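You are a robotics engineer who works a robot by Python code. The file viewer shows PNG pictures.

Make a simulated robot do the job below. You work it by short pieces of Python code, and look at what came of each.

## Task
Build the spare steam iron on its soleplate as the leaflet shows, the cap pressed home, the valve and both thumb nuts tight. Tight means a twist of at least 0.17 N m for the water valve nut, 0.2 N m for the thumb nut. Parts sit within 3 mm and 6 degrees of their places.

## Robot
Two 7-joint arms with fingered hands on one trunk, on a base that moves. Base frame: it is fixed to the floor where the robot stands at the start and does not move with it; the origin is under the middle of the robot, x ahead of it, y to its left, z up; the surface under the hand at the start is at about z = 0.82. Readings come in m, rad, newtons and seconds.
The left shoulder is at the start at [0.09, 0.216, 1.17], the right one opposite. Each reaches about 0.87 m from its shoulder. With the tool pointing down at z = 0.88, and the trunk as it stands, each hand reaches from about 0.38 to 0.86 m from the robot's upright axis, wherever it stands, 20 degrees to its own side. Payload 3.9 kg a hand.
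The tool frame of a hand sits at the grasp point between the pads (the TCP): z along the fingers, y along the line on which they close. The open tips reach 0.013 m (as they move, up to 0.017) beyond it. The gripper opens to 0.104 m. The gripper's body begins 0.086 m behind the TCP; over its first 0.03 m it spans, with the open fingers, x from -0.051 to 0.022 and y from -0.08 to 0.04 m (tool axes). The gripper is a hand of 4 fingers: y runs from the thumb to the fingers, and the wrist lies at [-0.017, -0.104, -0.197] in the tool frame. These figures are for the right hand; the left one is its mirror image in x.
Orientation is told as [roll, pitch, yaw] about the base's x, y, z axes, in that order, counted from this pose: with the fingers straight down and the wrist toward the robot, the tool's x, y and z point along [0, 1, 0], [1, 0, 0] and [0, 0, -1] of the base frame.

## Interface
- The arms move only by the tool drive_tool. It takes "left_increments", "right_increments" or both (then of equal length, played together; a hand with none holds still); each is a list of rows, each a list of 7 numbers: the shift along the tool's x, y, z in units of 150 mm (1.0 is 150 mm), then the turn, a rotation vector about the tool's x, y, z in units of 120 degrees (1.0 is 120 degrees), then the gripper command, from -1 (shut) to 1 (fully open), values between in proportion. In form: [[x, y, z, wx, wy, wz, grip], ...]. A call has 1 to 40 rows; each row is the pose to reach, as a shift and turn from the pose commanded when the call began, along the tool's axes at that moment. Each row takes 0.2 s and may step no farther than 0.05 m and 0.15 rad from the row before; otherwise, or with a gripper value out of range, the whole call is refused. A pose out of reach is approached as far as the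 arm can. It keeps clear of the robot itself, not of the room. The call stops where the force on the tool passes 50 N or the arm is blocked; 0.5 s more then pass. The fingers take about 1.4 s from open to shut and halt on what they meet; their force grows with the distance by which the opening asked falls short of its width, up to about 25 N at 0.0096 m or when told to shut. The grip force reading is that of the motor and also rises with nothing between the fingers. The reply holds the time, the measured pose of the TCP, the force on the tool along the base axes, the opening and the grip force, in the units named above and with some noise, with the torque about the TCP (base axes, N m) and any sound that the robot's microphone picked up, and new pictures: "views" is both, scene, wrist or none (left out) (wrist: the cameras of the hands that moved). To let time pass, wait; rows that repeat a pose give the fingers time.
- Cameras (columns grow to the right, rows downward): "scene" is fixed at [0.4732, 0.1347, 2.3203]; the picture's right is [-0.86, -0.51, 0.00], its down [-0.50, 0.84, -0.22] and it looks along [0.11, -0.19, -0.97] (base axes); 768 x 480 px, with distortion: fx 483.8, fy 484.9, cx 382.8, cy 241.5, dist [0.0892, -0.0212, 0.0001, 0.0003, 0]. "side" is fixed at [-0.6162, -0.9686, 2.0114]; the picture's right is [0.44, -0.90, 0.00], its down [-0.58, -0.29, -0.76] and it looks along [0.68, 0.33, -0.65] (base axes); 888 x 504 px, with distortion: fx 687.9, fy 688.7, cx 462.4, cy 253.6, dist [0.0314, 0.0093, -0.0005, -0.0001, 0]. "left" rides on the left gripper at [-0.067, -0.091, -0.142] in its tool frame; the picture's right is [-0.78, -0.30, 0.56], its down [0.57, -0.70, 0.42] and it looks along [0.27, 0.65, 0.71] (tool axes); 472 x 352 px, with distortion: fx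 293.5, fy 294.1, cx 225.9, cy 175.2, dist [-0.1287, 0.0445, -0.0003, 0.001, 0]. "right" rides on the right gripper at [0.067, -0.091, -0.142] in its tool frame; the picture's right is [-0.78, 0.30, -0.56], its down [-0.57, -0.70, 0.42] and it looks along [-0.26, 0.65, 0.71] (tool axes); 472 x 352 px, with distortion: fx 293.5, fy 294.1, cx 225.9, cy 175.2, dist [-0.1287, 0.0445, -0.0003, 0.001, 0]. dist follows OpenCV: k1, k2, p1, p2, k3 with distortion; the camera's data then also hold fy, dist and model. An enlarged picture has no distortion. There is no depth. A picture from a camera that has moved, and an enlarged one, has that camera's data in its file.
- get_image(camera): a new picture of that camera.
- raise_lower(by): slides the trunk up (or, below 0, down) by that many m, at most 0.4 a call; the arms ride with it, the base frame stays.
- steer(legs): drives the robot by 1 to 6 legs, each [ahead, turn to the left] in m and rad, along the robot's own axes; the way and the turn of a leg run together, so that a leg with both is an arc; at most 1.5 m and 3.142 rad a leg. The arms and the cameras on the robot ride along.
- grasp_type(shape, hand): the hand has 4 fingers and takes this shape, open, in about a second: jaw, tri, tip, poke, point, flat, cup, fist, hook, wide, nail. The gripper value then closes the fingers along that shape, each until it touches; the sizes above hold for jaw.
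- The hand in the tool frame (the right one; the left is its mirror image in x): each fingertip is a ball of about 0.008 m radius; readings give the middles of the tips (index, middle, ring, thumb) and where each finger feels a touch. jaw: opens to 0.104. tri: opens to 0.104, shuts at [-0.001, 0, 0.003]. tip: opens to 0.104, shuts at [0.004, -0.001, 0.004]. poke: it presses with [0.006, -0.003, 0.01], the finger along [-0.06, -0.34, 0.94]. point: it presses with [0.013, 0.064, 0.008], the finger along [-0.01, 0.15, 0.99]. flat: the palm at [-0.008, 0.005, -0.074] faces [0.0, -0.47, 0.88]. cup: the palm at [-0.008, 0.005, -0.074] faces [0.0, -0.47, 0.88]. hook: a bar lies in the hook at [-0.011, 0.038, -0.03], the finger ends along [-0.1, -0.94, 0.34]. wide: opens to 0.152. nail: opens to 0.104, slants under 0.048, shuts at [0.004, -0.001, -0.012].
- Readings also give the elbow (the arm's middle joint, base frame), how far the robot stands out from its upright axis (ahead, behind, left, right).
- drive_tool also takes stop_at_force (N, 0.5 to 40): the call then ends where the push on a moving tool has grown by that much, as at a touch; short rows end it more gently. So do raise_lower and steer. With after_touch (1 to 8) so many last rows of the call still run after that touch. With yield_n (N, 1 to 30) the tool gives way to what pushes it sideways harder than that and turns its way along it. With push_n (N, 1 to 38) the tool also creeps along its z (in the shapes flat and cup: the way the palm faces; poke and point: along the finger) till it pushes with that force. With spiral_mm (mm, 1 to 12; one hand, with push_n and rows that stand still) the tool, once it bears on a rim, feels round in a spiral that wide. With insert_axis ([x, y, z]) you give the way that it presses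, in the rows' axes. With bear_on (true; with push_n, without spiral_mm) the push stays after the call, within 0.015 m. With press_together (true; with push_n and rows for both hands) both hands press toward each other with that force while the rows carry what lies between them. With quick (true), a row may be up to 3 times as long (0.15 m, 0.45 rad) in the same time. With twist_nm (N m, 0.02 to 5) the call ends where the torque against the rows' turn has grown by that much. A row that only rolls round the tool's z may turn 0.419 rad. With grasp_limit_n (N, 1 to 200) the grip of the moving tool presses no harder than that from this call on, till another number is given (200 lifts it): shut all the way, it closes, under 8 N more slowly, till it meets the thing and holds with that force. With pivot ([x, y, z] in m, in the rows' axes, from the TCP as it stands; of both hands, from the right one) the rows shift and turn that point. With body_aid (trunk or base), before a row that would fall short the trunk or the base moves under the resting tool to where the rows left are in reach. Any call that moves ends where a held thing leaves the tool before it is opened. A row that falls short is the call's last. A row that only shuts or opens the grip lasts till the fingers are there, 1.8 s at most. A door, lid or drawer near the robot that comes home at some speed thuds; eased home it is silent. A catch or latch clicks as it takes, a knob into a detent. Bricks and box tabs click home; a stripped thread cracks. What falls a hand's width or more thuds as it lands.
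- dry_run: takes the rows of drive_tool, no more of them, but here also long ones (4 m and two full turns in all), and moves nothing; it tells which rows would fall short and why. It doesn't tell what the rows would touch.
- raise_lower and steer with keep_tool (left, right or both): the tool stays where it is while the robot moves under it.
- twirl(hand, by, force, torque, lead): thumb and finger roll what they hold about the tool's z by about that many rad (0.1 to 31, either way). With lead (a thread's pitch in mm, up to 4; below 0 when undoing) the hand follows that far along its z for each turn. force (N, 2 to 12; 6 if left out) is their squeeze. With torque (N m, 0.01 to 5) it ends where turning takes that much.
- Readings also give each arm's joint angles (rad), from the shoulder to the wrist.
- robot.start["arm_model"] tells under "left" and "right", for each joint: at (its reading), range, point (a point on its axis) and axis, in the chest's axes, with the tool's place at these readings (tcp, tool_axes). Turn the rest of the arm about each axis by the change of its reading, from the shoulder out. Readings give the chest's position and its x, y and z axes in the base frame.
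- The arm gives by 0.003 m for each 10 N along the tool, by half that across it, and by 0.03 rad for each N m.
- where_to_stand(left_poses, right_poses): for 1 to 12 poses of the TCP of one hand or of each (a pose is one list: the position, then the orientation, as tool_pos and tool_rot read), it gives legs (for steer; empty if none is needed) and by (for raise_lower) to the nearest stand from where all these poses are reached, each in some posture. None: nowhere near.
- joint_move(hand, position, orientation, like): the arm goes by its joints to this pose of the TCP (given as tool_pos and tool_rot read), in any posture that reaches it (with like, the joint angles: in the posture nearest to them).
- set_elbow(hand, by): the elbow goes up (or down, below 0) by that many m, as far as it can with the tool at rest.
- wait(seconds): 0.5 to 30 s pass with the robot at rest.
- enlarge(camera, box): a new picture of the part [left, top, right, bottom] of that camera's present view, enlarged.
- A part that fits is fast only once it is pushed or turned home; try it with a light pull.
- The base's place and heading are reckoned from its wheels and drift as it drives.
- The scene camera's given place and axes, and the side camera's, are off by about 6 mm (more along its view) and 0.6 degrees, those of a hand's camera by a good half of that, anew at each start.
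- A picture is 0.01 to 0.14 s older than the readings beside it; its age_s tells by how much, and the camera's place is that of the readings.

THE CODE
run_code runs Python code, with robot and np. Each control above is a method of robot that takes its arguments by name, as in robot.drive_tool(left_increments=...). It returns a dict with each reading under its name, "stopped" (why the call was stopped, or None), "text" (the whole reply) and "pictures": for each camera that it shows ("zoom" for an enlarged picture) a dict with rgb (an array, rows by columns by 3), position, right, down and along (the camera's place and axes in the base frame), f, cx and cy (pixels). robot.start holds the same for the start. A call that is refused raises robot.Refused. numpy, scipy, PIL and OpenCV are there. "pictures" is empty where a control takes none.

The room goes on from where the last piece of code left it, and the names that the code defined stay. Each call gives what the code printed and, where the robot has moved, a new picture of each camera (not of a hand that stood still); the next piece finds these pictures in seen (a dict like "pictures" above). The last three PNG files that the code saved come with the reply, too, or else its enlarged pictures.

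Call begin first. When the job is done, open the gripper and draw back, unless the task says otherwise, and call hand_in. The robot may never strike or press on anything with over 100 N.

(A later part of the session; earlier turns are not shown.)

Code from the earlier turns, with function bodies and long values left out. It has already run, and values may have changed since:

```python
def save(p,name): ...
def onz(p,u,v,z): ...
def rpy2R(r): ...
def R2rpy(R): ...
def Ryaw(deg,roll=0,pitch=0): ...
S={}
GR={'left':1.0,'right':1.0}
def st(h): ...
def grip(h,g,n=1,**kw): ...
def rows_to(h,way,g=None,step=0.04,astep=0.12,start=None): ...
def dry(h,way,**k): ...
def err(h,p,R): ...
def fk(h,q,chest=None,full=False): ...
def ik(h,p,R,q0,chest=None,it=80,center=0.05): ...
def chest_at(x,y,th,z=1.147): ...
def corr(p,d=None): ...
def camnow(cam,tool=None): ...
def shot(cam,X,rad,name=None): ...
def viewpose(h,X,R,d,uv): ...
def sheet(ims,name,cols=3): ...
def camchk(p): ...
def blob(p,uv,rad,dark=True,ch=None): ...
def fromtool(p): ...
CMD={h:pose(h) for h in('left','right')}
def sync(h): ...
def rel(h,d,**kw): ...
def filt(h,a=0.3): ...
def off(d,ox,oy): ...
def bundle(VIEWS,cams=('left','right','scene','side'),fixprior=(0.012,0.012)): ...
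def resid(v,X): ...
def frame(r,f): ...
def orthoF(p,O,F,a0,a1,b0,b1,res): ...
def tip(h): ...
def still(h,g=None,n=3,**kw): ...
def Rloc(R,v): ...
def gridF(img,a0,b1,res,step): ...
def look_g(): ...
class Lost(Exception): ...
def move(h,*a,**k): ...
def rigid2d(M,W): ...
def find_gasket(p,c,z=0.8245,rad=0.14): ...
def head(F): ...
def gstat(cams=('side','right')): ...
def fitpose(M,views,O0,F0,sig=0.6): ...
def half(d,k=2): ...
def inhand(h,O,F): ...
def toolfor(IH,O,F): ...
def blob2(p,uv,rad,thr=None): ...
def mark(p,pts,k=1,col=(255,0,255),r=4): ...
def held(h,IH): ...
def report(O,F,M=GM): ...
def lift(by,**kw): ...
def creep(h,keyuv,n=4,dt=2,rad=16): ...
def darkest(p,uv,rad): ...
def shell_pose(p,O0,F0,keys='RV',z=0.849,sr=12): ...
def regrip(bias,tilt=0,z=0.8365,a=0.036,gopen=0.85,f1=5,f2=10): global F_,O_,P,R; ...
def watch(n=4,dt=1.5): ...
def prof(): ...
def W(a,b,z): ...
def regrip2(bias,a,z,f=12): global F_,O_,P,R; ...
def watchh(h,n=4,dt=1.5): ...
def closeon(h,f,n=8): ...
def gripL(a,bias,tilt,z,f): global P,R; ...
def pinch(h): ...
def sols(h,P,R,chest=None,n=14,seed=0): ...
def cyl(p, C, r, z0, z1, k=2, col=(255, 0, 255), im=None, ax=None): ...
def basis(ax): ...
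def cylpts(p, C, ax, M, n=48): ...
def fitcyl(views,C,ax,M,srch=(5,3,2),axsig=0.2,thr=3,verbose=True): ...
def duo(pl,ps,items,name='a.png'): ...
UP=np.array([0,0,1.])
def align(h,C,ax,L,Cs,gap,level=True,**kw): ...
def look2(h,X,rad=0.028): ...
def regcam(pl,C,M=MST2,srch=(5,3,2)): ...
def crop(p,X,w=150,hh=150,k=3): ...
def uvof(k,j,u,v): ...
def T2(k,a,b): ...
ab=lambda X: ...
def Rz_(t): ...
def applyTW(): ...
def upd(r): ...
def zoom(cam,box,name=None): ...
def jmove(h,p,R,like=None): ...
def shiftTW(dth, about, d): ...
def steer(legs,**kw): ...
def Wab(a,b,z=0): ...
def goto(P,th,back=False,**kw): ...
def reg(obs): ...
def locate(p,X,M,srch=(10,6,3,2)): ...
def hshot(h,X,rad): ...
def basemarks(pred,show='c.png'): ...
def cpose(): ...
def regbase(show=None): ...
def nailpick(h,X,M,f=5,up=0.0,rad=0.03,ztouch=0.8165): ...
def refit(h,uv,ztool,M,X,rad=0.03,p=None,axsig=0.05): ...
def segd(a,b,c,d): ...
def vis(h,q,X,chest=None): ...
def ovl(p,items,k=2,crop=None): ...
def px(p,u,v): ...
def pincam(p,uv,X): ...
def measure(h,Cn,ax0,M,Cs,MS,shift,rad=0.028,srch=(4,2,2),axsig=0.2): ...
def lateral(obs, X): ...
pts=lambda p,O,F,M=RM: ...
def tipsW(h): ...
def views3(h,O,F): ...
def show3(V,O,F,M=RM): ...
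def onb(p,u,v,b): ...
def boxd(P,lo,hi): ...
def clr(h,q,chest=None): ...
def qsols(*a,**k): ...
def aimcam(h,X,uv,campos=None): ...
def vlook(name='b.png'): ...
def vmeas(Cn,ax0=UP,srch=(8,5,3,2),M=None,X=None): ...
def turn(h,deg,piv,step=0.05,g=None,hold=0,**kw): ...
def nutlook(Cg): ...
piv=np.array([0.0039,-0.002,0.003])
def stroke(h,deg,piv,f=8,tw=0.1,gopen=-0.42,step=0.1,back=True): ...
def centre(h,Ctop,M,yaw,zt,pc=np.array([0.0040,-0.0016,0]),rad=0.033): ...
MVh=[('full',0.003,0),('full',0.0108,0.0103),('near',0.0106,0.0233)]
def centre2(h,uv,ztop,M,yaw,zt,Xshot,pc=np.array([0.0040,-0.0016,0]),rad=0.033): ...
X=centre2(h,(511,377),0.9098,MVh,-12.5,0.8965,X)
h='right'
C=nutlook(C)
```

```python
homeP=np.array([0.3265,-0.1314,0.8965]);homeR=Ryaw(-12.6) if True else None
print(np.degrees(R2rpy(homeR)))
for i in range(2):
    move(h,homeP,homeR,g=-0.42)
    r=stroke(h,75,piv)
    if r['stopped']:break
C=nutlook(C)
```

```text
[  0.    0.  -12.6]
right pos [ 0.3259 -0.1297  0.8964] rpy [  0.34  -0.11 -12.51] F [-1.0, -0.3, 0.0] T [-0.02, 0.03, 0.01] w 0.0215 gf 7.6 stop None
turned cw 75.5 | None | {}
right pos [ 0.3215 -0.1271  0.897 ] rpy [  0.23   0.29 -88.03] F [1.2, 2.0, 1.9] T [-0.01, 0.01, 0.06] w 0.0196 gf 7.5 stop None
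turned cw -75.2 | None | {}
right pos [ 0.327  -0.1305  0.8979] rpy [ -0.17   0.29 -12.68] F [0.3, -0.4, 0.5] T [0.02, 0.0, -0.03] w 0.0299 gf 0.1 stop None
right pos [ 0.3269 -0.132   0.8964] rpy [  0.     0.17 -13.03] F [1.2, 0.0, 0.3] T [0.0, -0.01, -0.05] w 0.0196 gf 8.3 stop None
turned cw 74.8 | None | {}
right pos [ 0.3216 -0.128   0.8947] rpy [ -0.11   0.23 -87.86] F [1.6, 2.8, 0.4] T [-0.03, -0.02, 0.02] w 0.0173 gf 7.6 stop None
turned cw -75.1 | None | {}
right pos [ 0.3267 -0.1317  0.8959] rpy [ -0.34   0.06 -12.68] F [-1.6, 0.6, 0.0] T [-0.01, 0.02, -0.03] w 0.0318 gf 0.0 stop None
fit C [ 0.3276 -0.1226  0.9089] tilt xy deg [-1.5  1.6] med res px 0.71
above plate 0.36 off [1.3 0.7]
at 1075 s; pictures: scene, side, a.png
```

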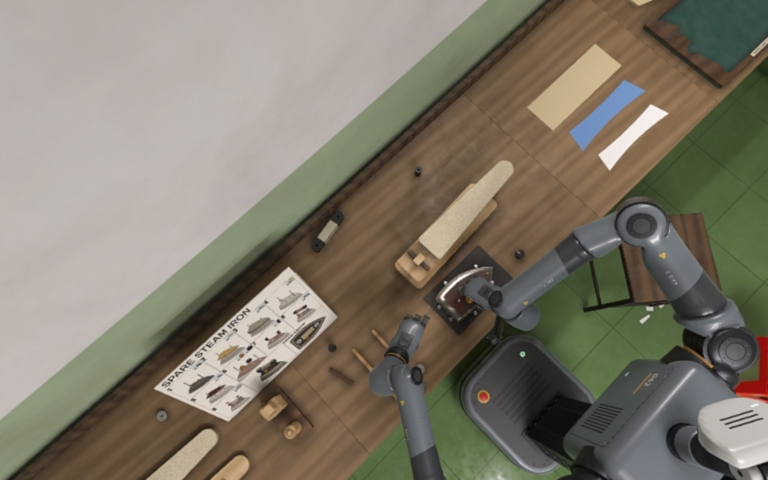

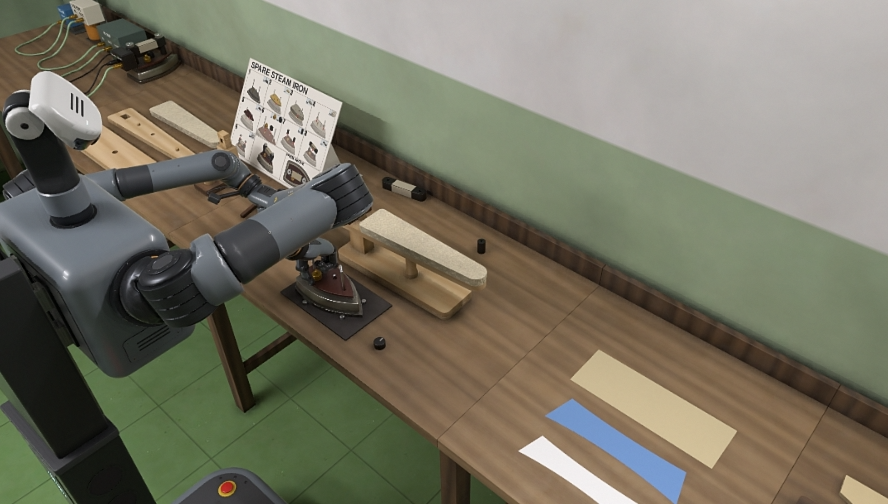

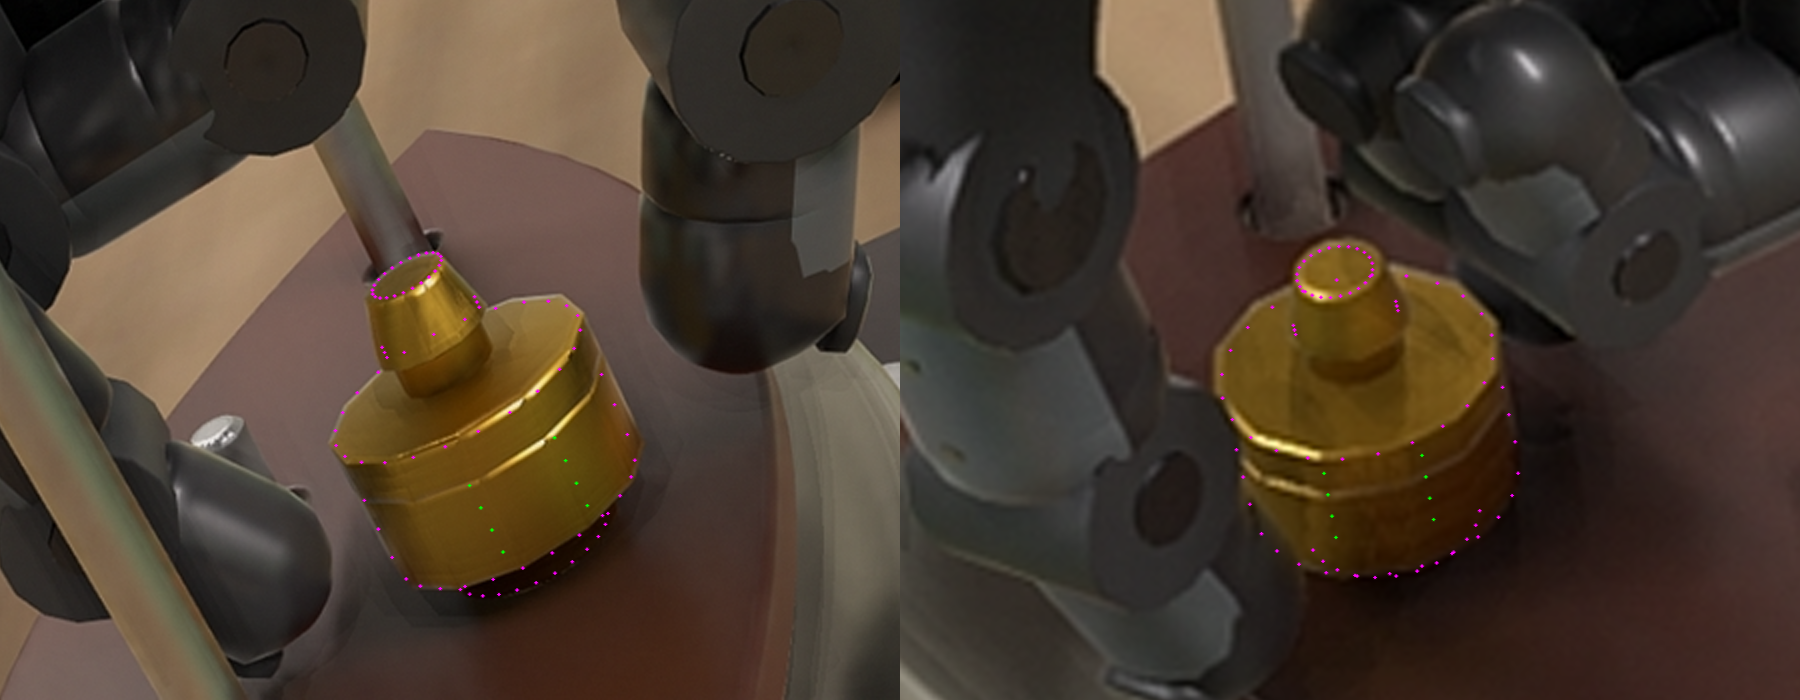

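```python
move(h,homeP,homeR,g=-0.42)
r=stroke(h,75,piv,f=14,tw=0.12,step=0.05)
print(r['text'])
C=nutlook(C)
```

```text
right pos [ 0.3271 -0.1309  0.8961] rpy [  0.46  -0.06 -12.63] F [0.1, 1.2, 0.3] T [-0.01, -0.04, -0.01] w 0.0166 gf 13.7 stop None
turned cw 75.0 | None | {}
right pos [ 0.3216 -0.1289  0.8965] rpy [ -0.11   0.29 -87.63] F [2.0, 2.2, 0.1] T [-0.03, -0.01, 0.03] w 0.0165 gf 14.0 stop None
turned cw -75.1 | None | {}
right pos [ 0.3271 -0.1318  0.8965] rpy [  0.06   0.23 -12.51] F [0.5, 0.2, 0.5] T [0.0, -0.01, -0.01] w 0.0298 gf 0.2 stop None
time: 1083.4
left_tool_pos: [0.4167, 0.0143, 0.8992]
left_tool_rot: [-0.102, -0.307, -1.426]
left_ft_force: [0.0, -0.2, 0.3]
left_torque: [0.01, 0.02, 0.03]
left_grip_width: 0.0412
left_finger_force: 0.1
left_shape: tip
left_fingertips: [[-0.009, 0.027, 0.0039], [0.0115, -0.0034, -0.0447], [0.03, -0.0069, -0.0541], [0.0002, -0.0294, 0.0025]]
left_joint angles: [0.286, 0.967, -0.436, 1.847, 1.709, -0.937, -0.805]
left_elbow: [0.1445, 0.3792, 1.0916]
right_tool_pos: [0.3229, -0.1372, 0.8965]
right_tool_rot: [-0.002, 0.005, -1.539]
right_ft_force: [2.0, 2.2, 0.1]
right_torque: [-0.03, -0.01, 0.03]
right_grip_width: 0.0165
right_finger_force: 14.0
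right_shape: tip
right_fingertips: [[0.0086, 0.0133, 0.0037], [-0.0104, -0.0013, -0.057], [-0.0309, -0.0044, -0.0656], [0.0005, -0.0172, 0.0035]]
right_touch: [[0.006, 0.0105, 0.0023], -, -, [0.0025, -0.0118, 0.0012]]
right_joint angles: [1.552, 0.349, -1.717, 1.381, -1.812, 1.689, -0.508]
right_elbow: [0.1731, -0.3091, 1.2526]
right joints allow a turn about the tool's z of: [3.84, -4.014]
trunk travel left (down, up): [-0.701, 0.239]
robot x, y, heading: [-0.1359, -0.0105, -0.272]
stands out: [0.583, 0.238, 0.529, 0.291]
chest position: [-0.1354, -0.009, 1.247]
chest axes: [[0.9638, -0.2666, -0.0005], [0.2666, 0.9638, -0.0007], [0.0007, 0.0006, 1.0]]
fit C [ 0.3277 -0.1226  0.9086] tilt xy deg [-0.7  2.2] med res px 0.77
above plate 0.10 off [1.2 0.6]
at 1087 s; pictures: scene, side, a.png
```

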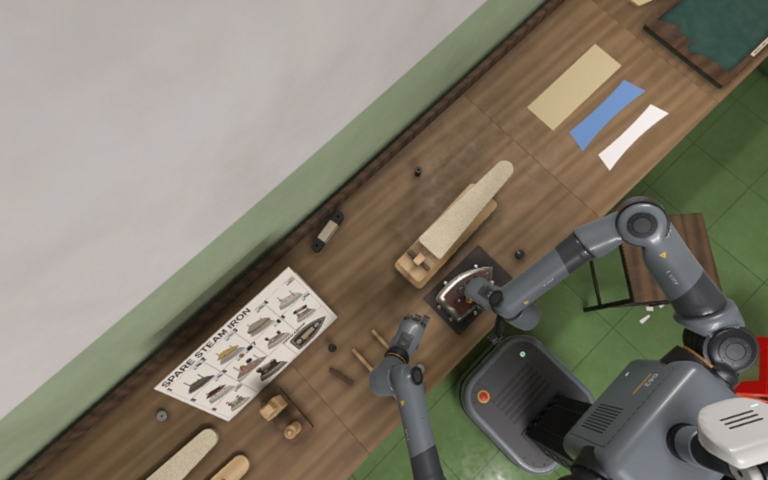

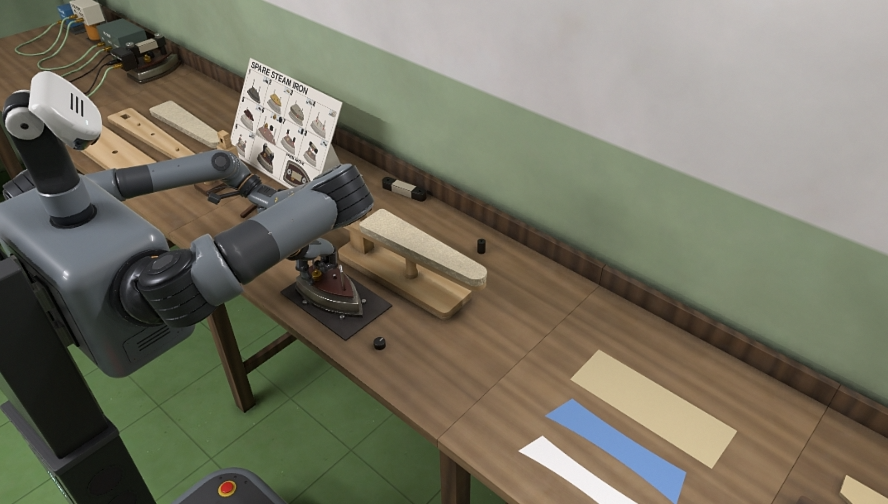

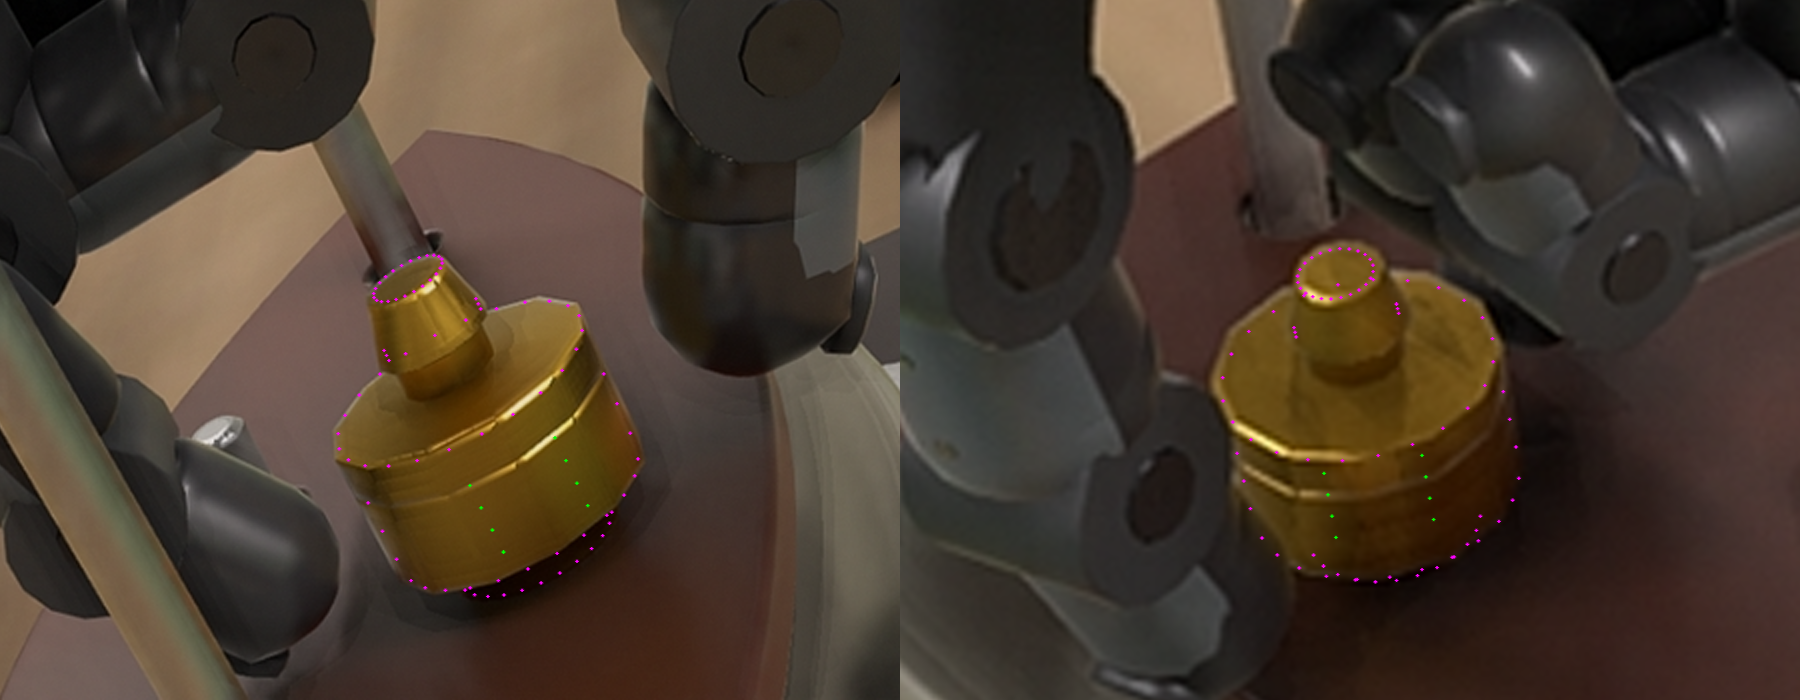

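```python
move(h,homeP,homeR,g=-0.42)
r=stroke(h,75,piv,f=16,tw=0.12,step=0.04)
print(r['text'][:200])
C=nutlook(C)
```

```text
right pos [ 0.3261 -0.1317  0.8969] rpy [ -0.34  -0.06 -12.57] F [2.3, 0.3, 0.0] T [-0.02, -0.02, 0.05] w 0.0168 gf 7.1 stop None
turned cw 74.8 | None | {}
right pos [ 0.3199 -0.1284  0.8961] rpy [ -0.34   0.   -87.34] F [1.8, 1.5, 0.2] T [0.02, 0.03, 0.06] w 0.0175 gf 16.2 stop None
turned cw -74.7 | None | {}
right pos [ 0.3256 -0.1303  0.8961] rpy [ -0.74  -0.46 -12.74] F [-0.3, -0.6, -0.9] T [0.03, -0.02, 0.0] w 0.0308 gf 0.1 stop None
time: 1098.8
left_tool_pos: [0.4172, 0.0125, 0.8997]
left_tool_rot: [-0.103, -0.306, -1.426]
left_ft_force: [-0.8, -0.2, -0.1]
left_torque: [-0.01, 0.04, 0.02]
left_grip_width: 0.0412
left_finger_forc
fit C [ 0.3275 -0.1226  0.9085] tilt xy deg [-0.7  2.3] med res px 0.78
above plate 0.05 off [1.  0.5]
at 1103 s; pictures: scene, side, a.png
```

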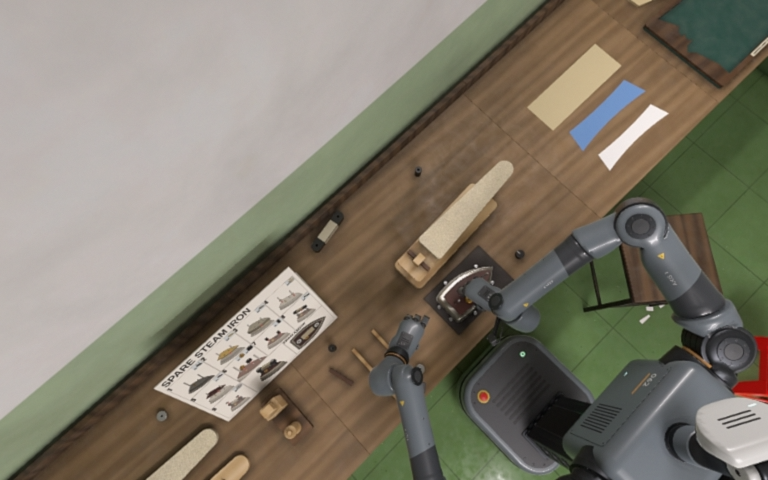

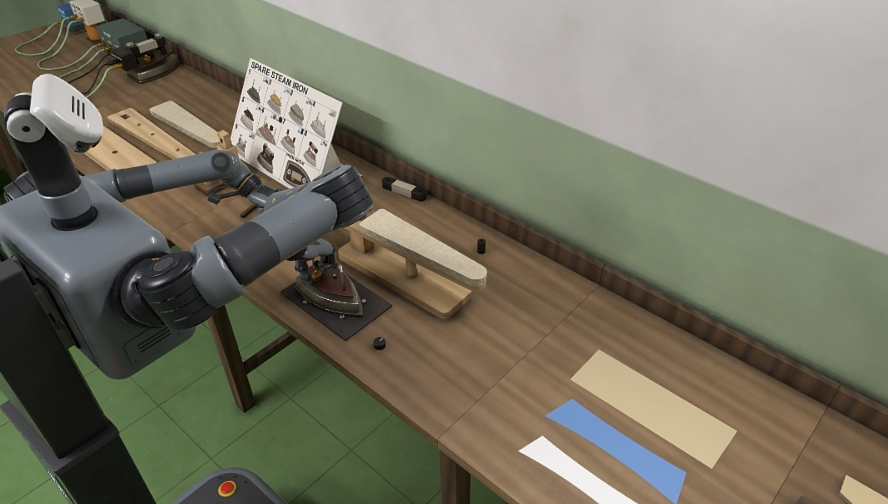

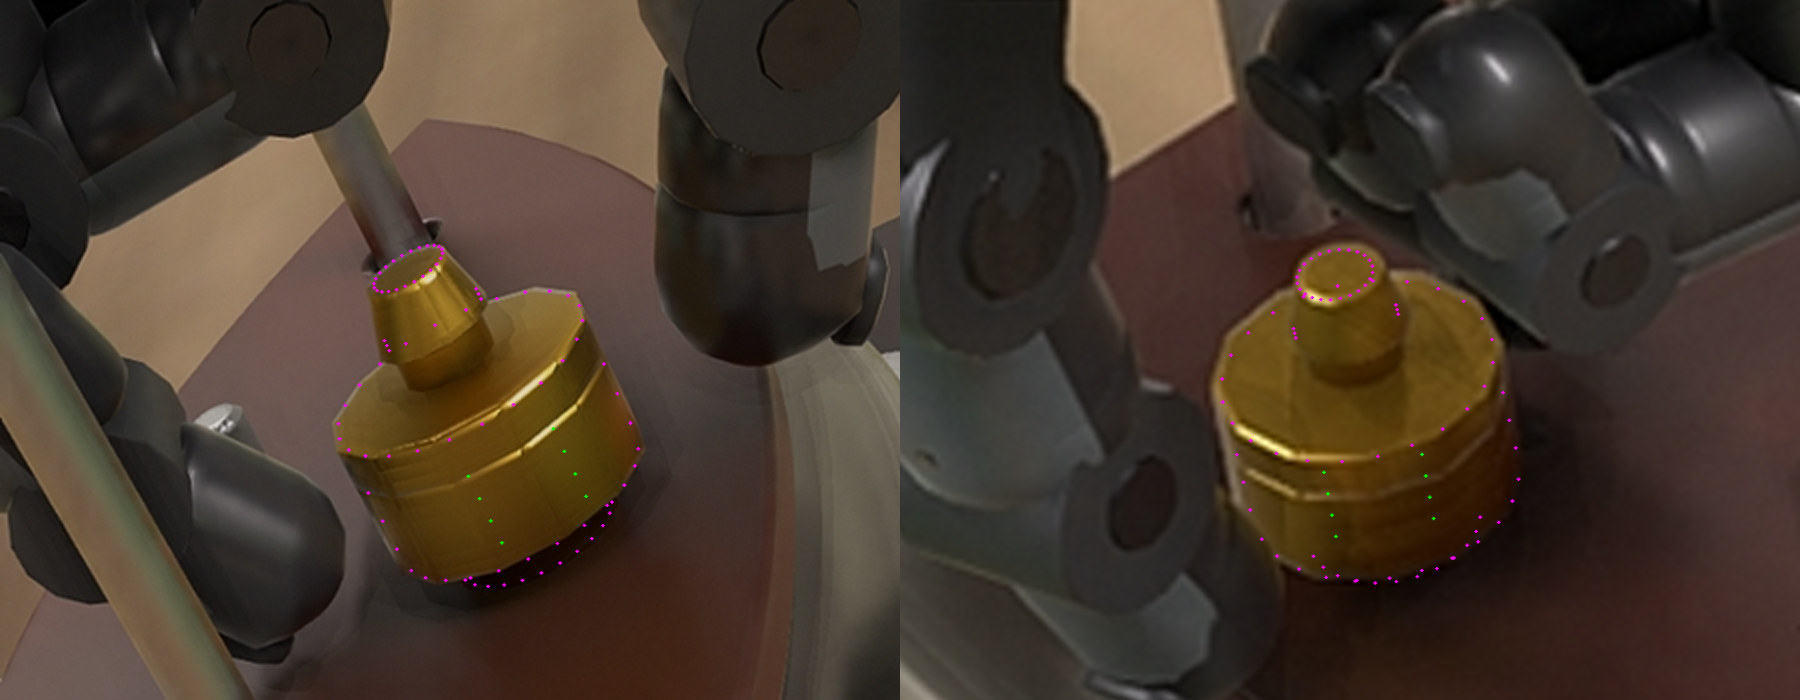

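```python
def tq(h,n=5):
    T=[];F=[]
    for i in range(n):
        still(h,n=1);T.append(S[h+'_torque']);F.append(S[h+'_ft_force'])
    T=np.mean(T,0);F=np.mean(F,0);return T,F
def axtq(h,X,n=5):
    T,F=tq(h,n);r_=np.array(S[h+'_tool_pos'])-X
    tz=T[2]+r_[0]*F[1]-r_[1]*F[0]
    print('  yaw %.1f T'%np.degrees(S[h+'_tool_rot'][2]),T.round(3),'F',F.round(1),'about axis %.3f'%tz,'w',S[h+'_grip_width'],'gf',S[h+'_finger_force'],'touch',S.get(h+'_touch'));return tz
move(h,homeP,homeR,g=-0.42)
XV=np.array([0.3276,-0.1230,0.895])
t0=axtq(h,XV)
closeon(h,20)
axtq(h,XV)
for i in range(7):
    r=turn(h,10,piv,step=0.03,twist_nm=0.12)
    t=axtq(h,XV)-t0
    if r['stopped'] or t>0.17:break
```

```text
yaw -12.8 T [-0.002  0.     0.008] F [ 0.2 -0.1 -0.1] about axis 0.010 w 0.0308 gf 0.0 touch None
right pos [ 0.3254 -0.1338  0.8971] rpy [  0.4   -0.11 -12.8 ] F [-0.2, -3.0, -0.1] T [0.0, -0.02, 0.02] w 0.0173 gf 20.1 stop None
 tips [[0.0076, 0.0153, 0.004], [-0.0104, -0.0036, -0.0571], [-0.0298, -0.0039, -0.0653], [-0.0004, -0.0155, 0.0023]] touch [[0.0092, 0.0109, 0.0028], None, None, [0.002, -0.0109, 0.0015]]
  yaw -12.8 T [-0.016 -0.018 -0.024] F [-0.7 -3.1  0. ] about axis -0.024 w 0.0174 gf 19.8 touch [[0.0086, 0.0113, 0.0029], None, None, [0.0021, -0.0109, 0.0016]]
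turned cw 9.7 | None | {}
right pos [ 0.3252 -0.1331  0.8972] rpy [  0.34  -0.06 -22.48] F [-0.4, -3.7, -0.7] T [-0.03, 0.02, 0.0] w 0.017 gf 20.2 stop None
  yaw -22.5 T [-0.028  0.044  0.012] F [-0.1 -4.2  0. ] about axis 0.021 w 0.0171 gf 20.4 touch [[0.0081, 0.0112, 0.0029], None, None, [0.0018, -0.0109, 0.0017]]
turned cw 10.1 | None | {}
right pos [ 0.3229 -0.1336  0.8961] rpy [  0.06   0.17 -32.56] F [-1.0, -3.5, 0.1] T [0.0, 0.02, -0.01] w 0.0174 gf 19.9 stop None
  yaw -32.6 T [ 0.     0.026 -0.002] F [-0.9 -3.5  0.2] about axis 0.005 w 0.0174 gf 19.7 touch [[0.0081, 0.011, 0.0033], None, None, [0.004, -0.0109, 0.0018]]
turned cw 9.6 | None | {}
right pos [ 0.3222 -0.1337  0.8962] rpy [  0.4    0.57 -42.19] F [-1.8, -2.4, -0.4] T [0.0, 0.04, 0.02] w 0.0177 gf 19.9 stop None
  yaw -42.3 T [0.    0.038 0.024] F [-2.5 -1.9  0.4] about axis 0.008 w 0.0177 gf 20.0 touch [[0.0081, 0.0097, 0.0016], None, None, [0.0037, -0.0103, 0.0022]]
turned cw 9.9 | None | {}
right pos [ 0.3199 -0.1328  0.895 ] rpy [  0.17   0.46 -52.16] F [-3.1, -2.4, 0.2] T [-0.03, 0.08, 0.0] w 0.0177 gf 20.3 stop None
  yaw -52.2 T [-0.002  0.042  0.008] F [-3.7 -3.2  0.2] about axis -0.004 w 0.0177 gf 20.2 touch [[0.0083, 0.0103, 0.0018], None, None, [0.0028, -0.0109, 0.0022]]
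turned cw 10.1 | None | {}
right pos [ 0.3214 -0.1318  0.8953] rpy [  0.17   0.46 -62.3 ] F [-5.2, -0.9, -0.4] T [0.01, 0.05, 0.05] w 0.0177 gf 20.0 stop None
  yaw -62.5 T [0.028 0.046 0.026] F [-4.5 -1.7  0. ] about axis -0.003 w 0.0177 gf 19.8 touch [[0.0083, 0.0093, 0.0021], None, None, [0.0031, -0.0109, 0.0029]]
turned cw 10.0 | None | {}
right pos [ 0.3198 -0.1306  0.8938] rpy [  0.06   0.52 -72.44] F [-4.4, -1.9, -0.4] T [0.02, 0.02, 0.01] w 0.0158 gf 19.9 stop None
  yaw -72.4 T [-0.014  0.014  0.02 ] F [-4.4 -2.2  0.1] about axis 0.003 w 0.0174 gf 19.9 touch [[0.0087, 0.0094, 0.0019], None, None, [0.0019, -0.0114, 0.0007]]
turned cw 9.6 | None | {}
right pos [ 0.3185 -0.1305  0.8937] rpy [  0.52   0.57 -82.07] F [-5.1, 1.2, 0.0] T [-0.05, 0.04, 0.01] w 0.017 gf 20.5 stop None
  yaw -82.4 T [-0.018  0.016  0.056] F [-4.9  0.6 -0.3] about axis 0.014 w 0.0169 gf 20.2 touch [[0.008, 0.0088, 0.0028], None, None, [0.0018, -0.0125, 0.0019]]
at 1133 s; pictures: scene, right, side
```

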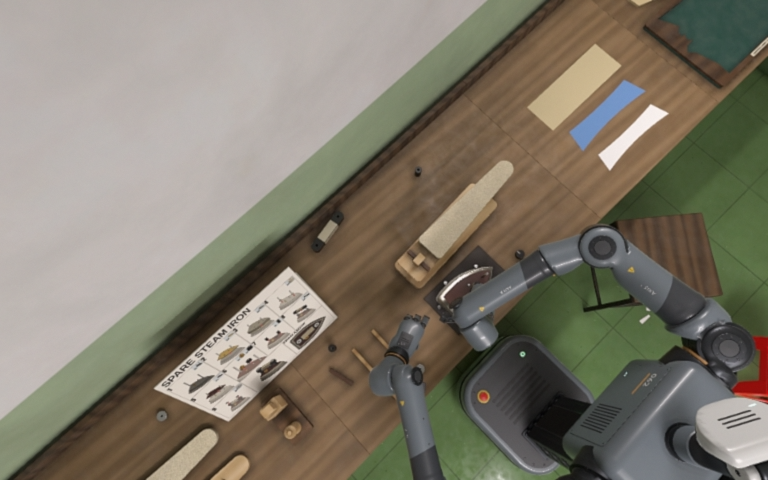

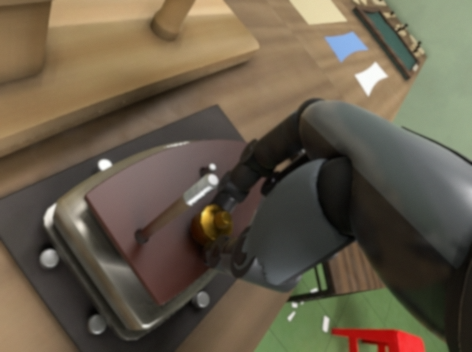

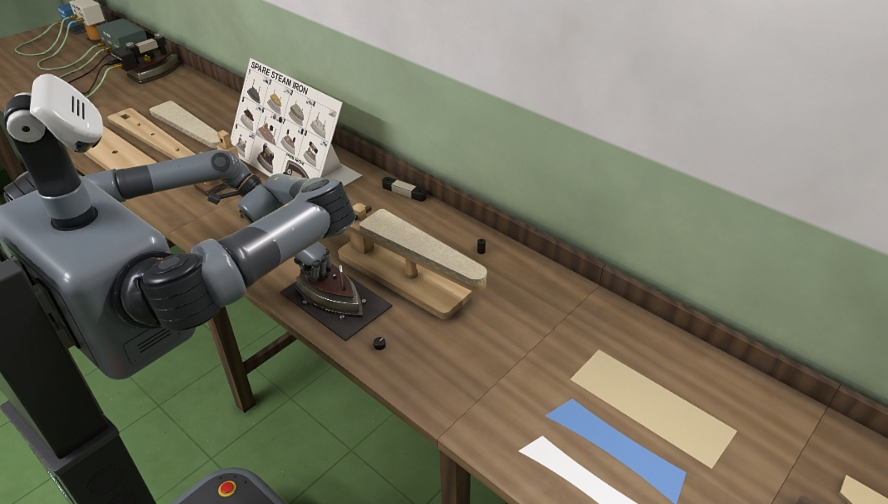

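```python
def turn(h,deg,piv,step=0.05,g=None,hold=0,quiet=False,**kw):
    n=int(np.ceil(abs(np.radians(deg))/step));g=GR[h] if g is None else g
    p,R=CMD[h];axl=R.T@np.array([0,0,-1.]);rows=[[0,0,0]+[float(x) for x in axl*deg/120*(i+1)/n]+[g] for i in range(n)];rows+=[rows[-1]]*hold
    y0=S[h+'_tool_rot'][2]
    r=upd(robot.drive_tool(**{h+'_increments':rows},pivot=[float(x) for x in piv],**kw))
    if r['stopped'] or 'push_n' in kw: sync(h)
    else:
        R2=Rz_(-np.radians(deg))@R;CMD[h]=(p+R@np.array(piv)-R2@np.array(piv),R2)
    if not quiet or r['stopped']:
        print('turned cw %.1f'%np.degrees(y0-S[h+'_tool_rot'][2]),'|',r['stopped'],'|',{k:v for k,v in r.items() if 'sound' in k});st(h)
    return r
print(Rz_(0.1))
still(h,g=-0.42,n=3);rel(h,[0,0,0.002])
turn(h,-69,piv,step=0.14)
print(CMD[h][0])
move(h,homeP,homeR,g=-0.42);st(h)
C=nutlook(C)
```

```text
[[ 0.995  -0.0998  0.    ]
 [ 0.0998  0.995   0.    ]
 [ 0.      0.      1.    ]]
off by [2.6  0.13 3.6 ]
turned cw -69.4 | None | {}
right pos [ 0.3267 -0.1331  0.8988] rpy [  0.29   0.46 -13.31] F [-0.5, -0.2, -1.2] T [0.01, -0.01, -0.01] w 0.031 gf 0.1 stop None
[ 0.3232 -0.1322  0.8957]
off by [2.4  0.14 4.2 ]
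right pos [ 0.3289 -0.1313  0.9007] rpy [ -0.17   0.11 -12.85] F [0.4, 0.2, -0.3] T [-0.01, 0.0, 0.02] w 0.031 gf 0.0 stop None
fit C [ 0.3275 -0.1226  0.9083] tilt xy deg [-1.3  2. ] med res px 0.69
above plate -0.21 off [1.2 0.6]
at 1139 s; pictures: scene, right, side, a.png
```

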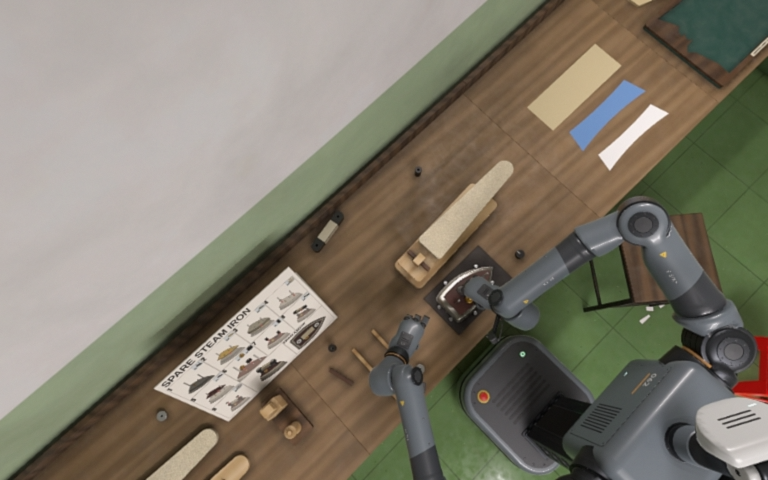

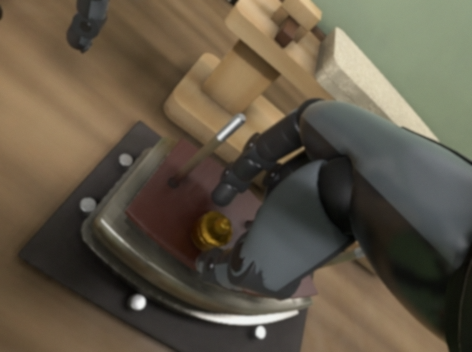

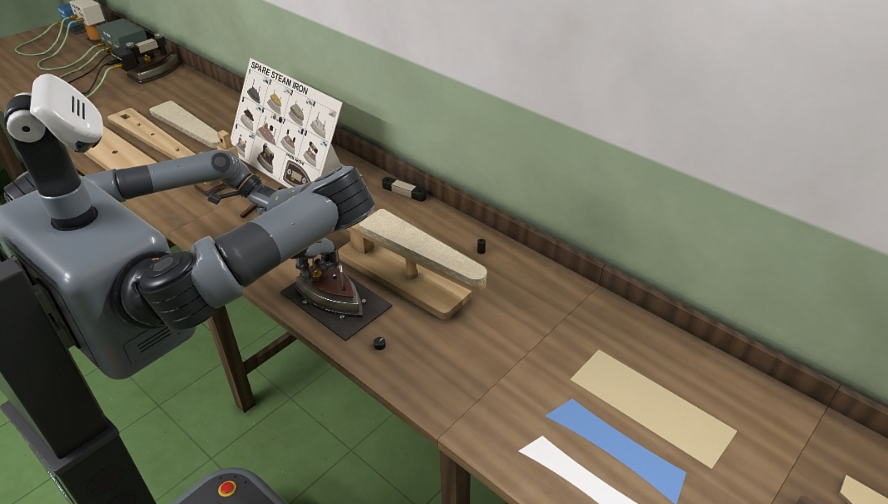

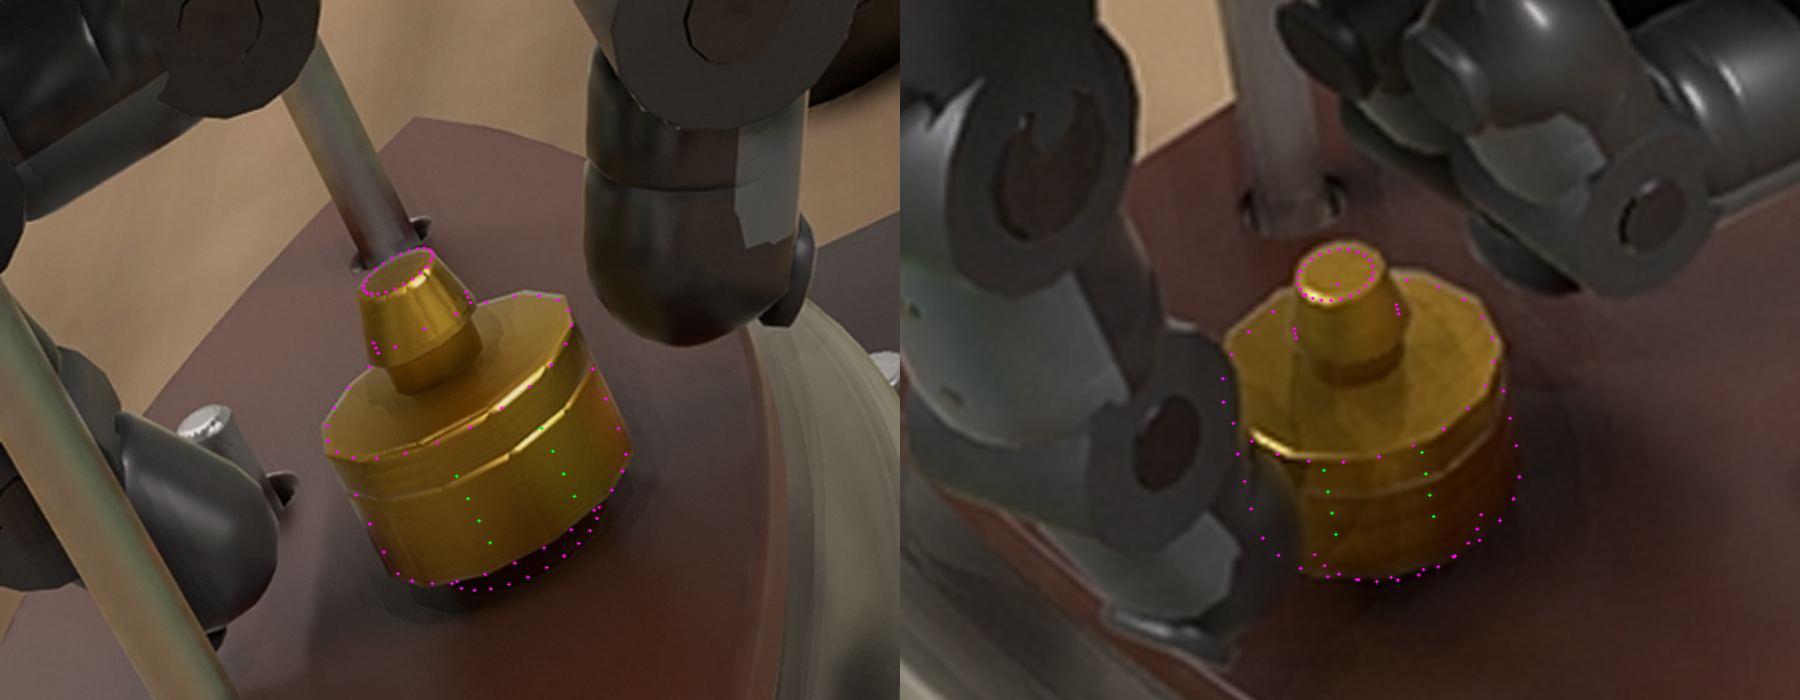

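```python
def msync(h,n=6):
    P=[];Q=[]
    for i in range(n):
        still(h,n=1);P.append(S[h+'_tool_pos']);Q.append(S[h+'_tool_rot'])
    CMD[h]=(np.mean(P,0),rpy2R(np.mean(Q,0)));print('msync',CMD[h][0],np.degrees(np.mean(Q,0)).round(2))
msync(h)
move(h,homeP,homeR,g=-0.42);st(h)
```

```text
msync [ 0.329  -0.1312  0.9008] [ -0.17   0.11 -12.85]
right pos [ 0.3274 -0.1307  0.8968] rpy [  0.06  -0.06 -12.91] F [0.2, 0.2, 0.0] T [0.04, 0.0, -0.04] w 0.031 gf 0.0 stop None
at 1142 s; pictures: scene, right, side
```

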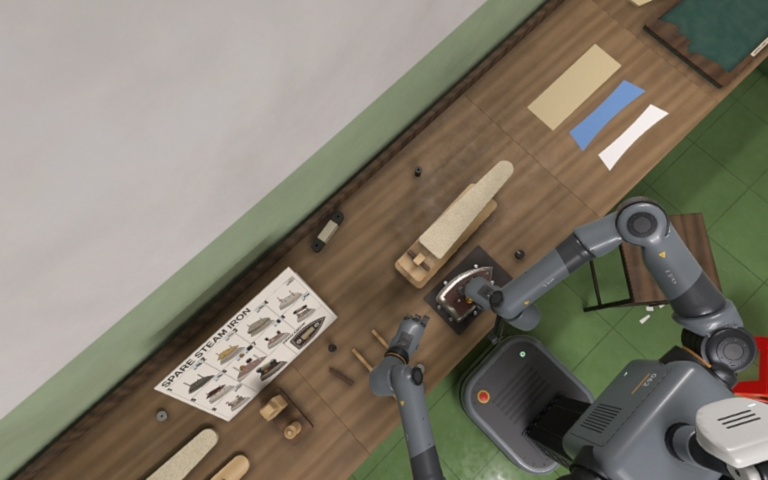

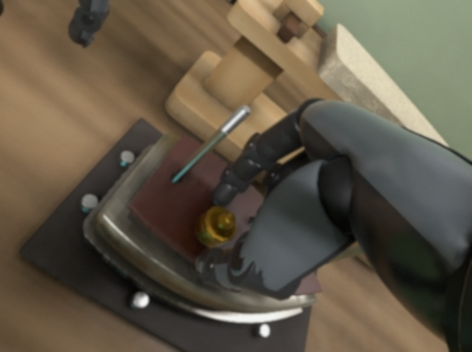

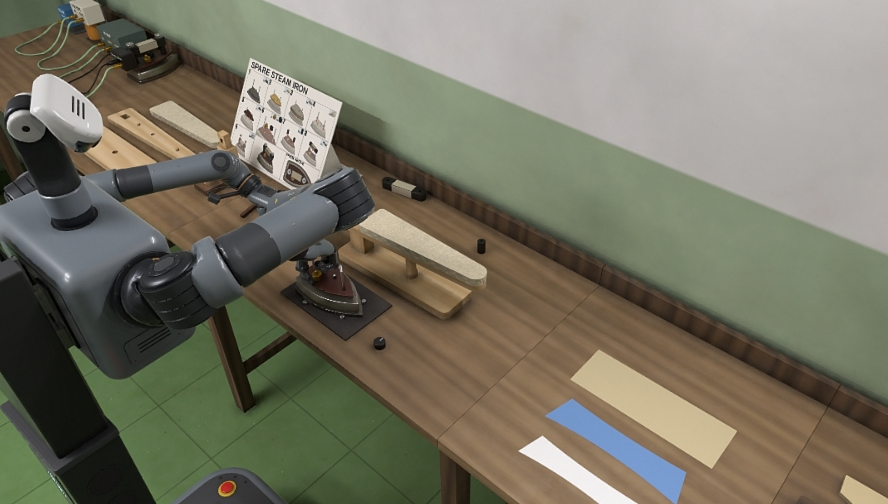

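```python
closeon(h,20)
axtq(h,XV,3)
r=turn(h,72,piv,step=0.04,twist_nm=0.12)
axtq(h,XV)
print(r['text'][:100])
```

```text
right pos [ 0.3265 -0.1322  0.8959] rpy [  0.06  -0.06 -12.91] F [2.0, 2.0, 0.1] T [0.0, -0.01, 0.01] w 0.0152 gf 20.0 stop None
 tips [[0.0076, 0.0131, 0.0032], [-0.0119, -0.0027, -0.0569], [-0.0302, -0.0034, -0.0644], [-0.0004, -0.0164, 0.0013]] touch [[0.0075, 0.0088, 0.0027], None, None, [0.0014, -0.0123, 0.0008]]
  yaw -12.9 T [-0.01  -0.023 -0.003] F [0.9 0.6 0.2] about axis 0.005 w 0.0152 gf 19.8 touch [[0.0073, 0.0087, 0.0024], None, None, [0.0017, -0.0125, 0.0008]]
turned cw 71.8 | None | {}
right pos [ 0.3226 -0.1297  0.8948] rpy [ -0.23  -0.11 -84.7 ] F [-0.3, 1.7, 0.2] T [-0.02, 0.01, 0.05] w 0.015 gf 20.2 stop None
  yaw -84.5 T [-0.044  0.008  0.04 ] F [-1.4  1.8  0.1] about axis 0.021 w 0.0148 gf 19.6 touch [[0.0064, 0.0087, 0.002], None, None, [0.0005, -0.0128, 0.0013]]
time: 1153.1
left_tool_pos: [0.4171, 0.013, 0.8993]
left_tool_rot: [-0.103, -0.308, -1.426]
left_ft_
at 1155 s; pictures: scene, right, side
```

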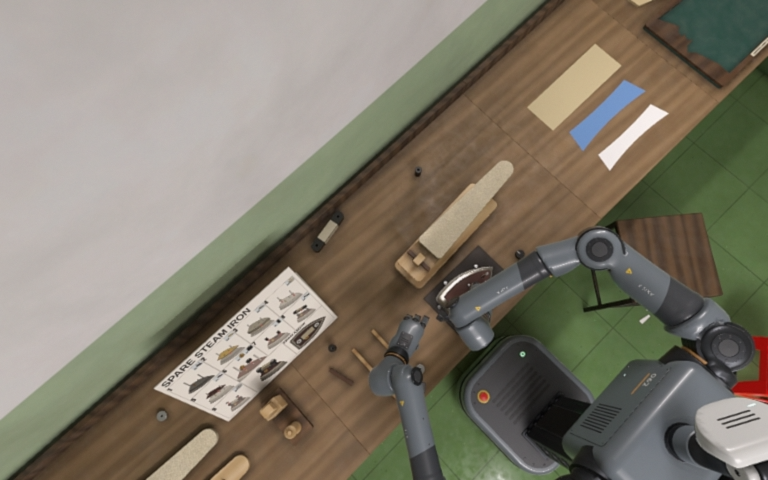

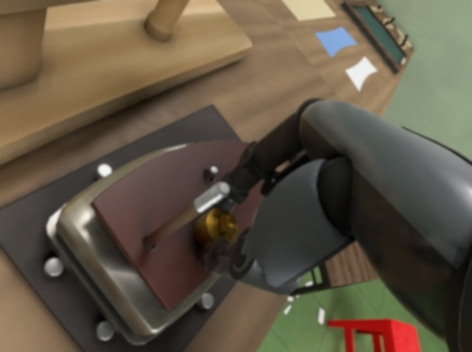

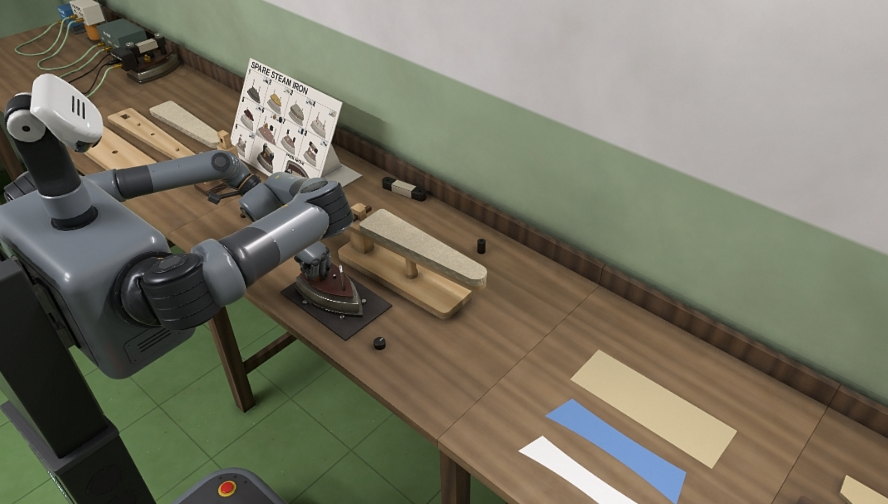

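```python
def cyc(f=18,tw=0.12,deg=72):
    closeon(h,f,n=5)
    r=turn(h,deg,piv,step=0.04,twist_nm=tw)
    t=axtq(h,XV,3)
    return r,t
def backhome():
    y=np.degrees(S[h+'_tool_rot'][2])
    still(h,g=-0.42,n=3);turn(h,y+12.6,piv,step=0.14,quiet=True);filt(h,0.3);move(h,homeP+[0,0,0.0005],homeR,g=-0.42)
backhome();C=nutlook(C)
r,t=cyc()
if not r['stopped']:
    backhome();C=nutlook(C)
```

```text
fit C [ 0.3275 -0.1226  0.9081] tilt xy deg [-0.9  2.3] med res px 0.79
above plate -0.39 off [1.1 0.5]
right pos [ 0.3274 -0.1303  0.8959] rpy [ -0.06  -0.11 -13.03] F [0.8, 2.1, 0.1] T [0.0, -0.02, -0.02] w 0.0162 gf 18.4 stop None
 tips [[0.0082, 0.0142, 0.0026], [-0.0107, -0.0018, -0.0566], [-0.0288, -0.0056, -0.0639], [-0.002, -0.0187, 0.0018]] touch [[0.0061, 0.0101, 0.0043], None, None, [0.0004, -0.0124, 0.0026]]
turned cw 71.6 | None | {}
right pos [ 0.323  -0.1284  0.8962] rpy [  0.11  -0.11 -84.65] F [1.4, 1.0, 0.6] T [0.02, 0.01, 0.03] w 0.0158 gf 17.9 stop None
  yaw -84.6 T [0.047 0.017 0.033] F [1.2 1.2 0.7] about axis 0.034 w 0.0158 gf 17.8 touch [[0.0066, 0.0089, 0.003], None, None, [0.0003, -0.0119, 0.0017]]
fit C [ 0.3275 -0.1227  0.9079] tilt xy deg [-0.9  2.5] med res px 0.76
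above plate -0.58 off [1.  0.4]
at 1174 s; pictures: scene, right, side, a.png
```

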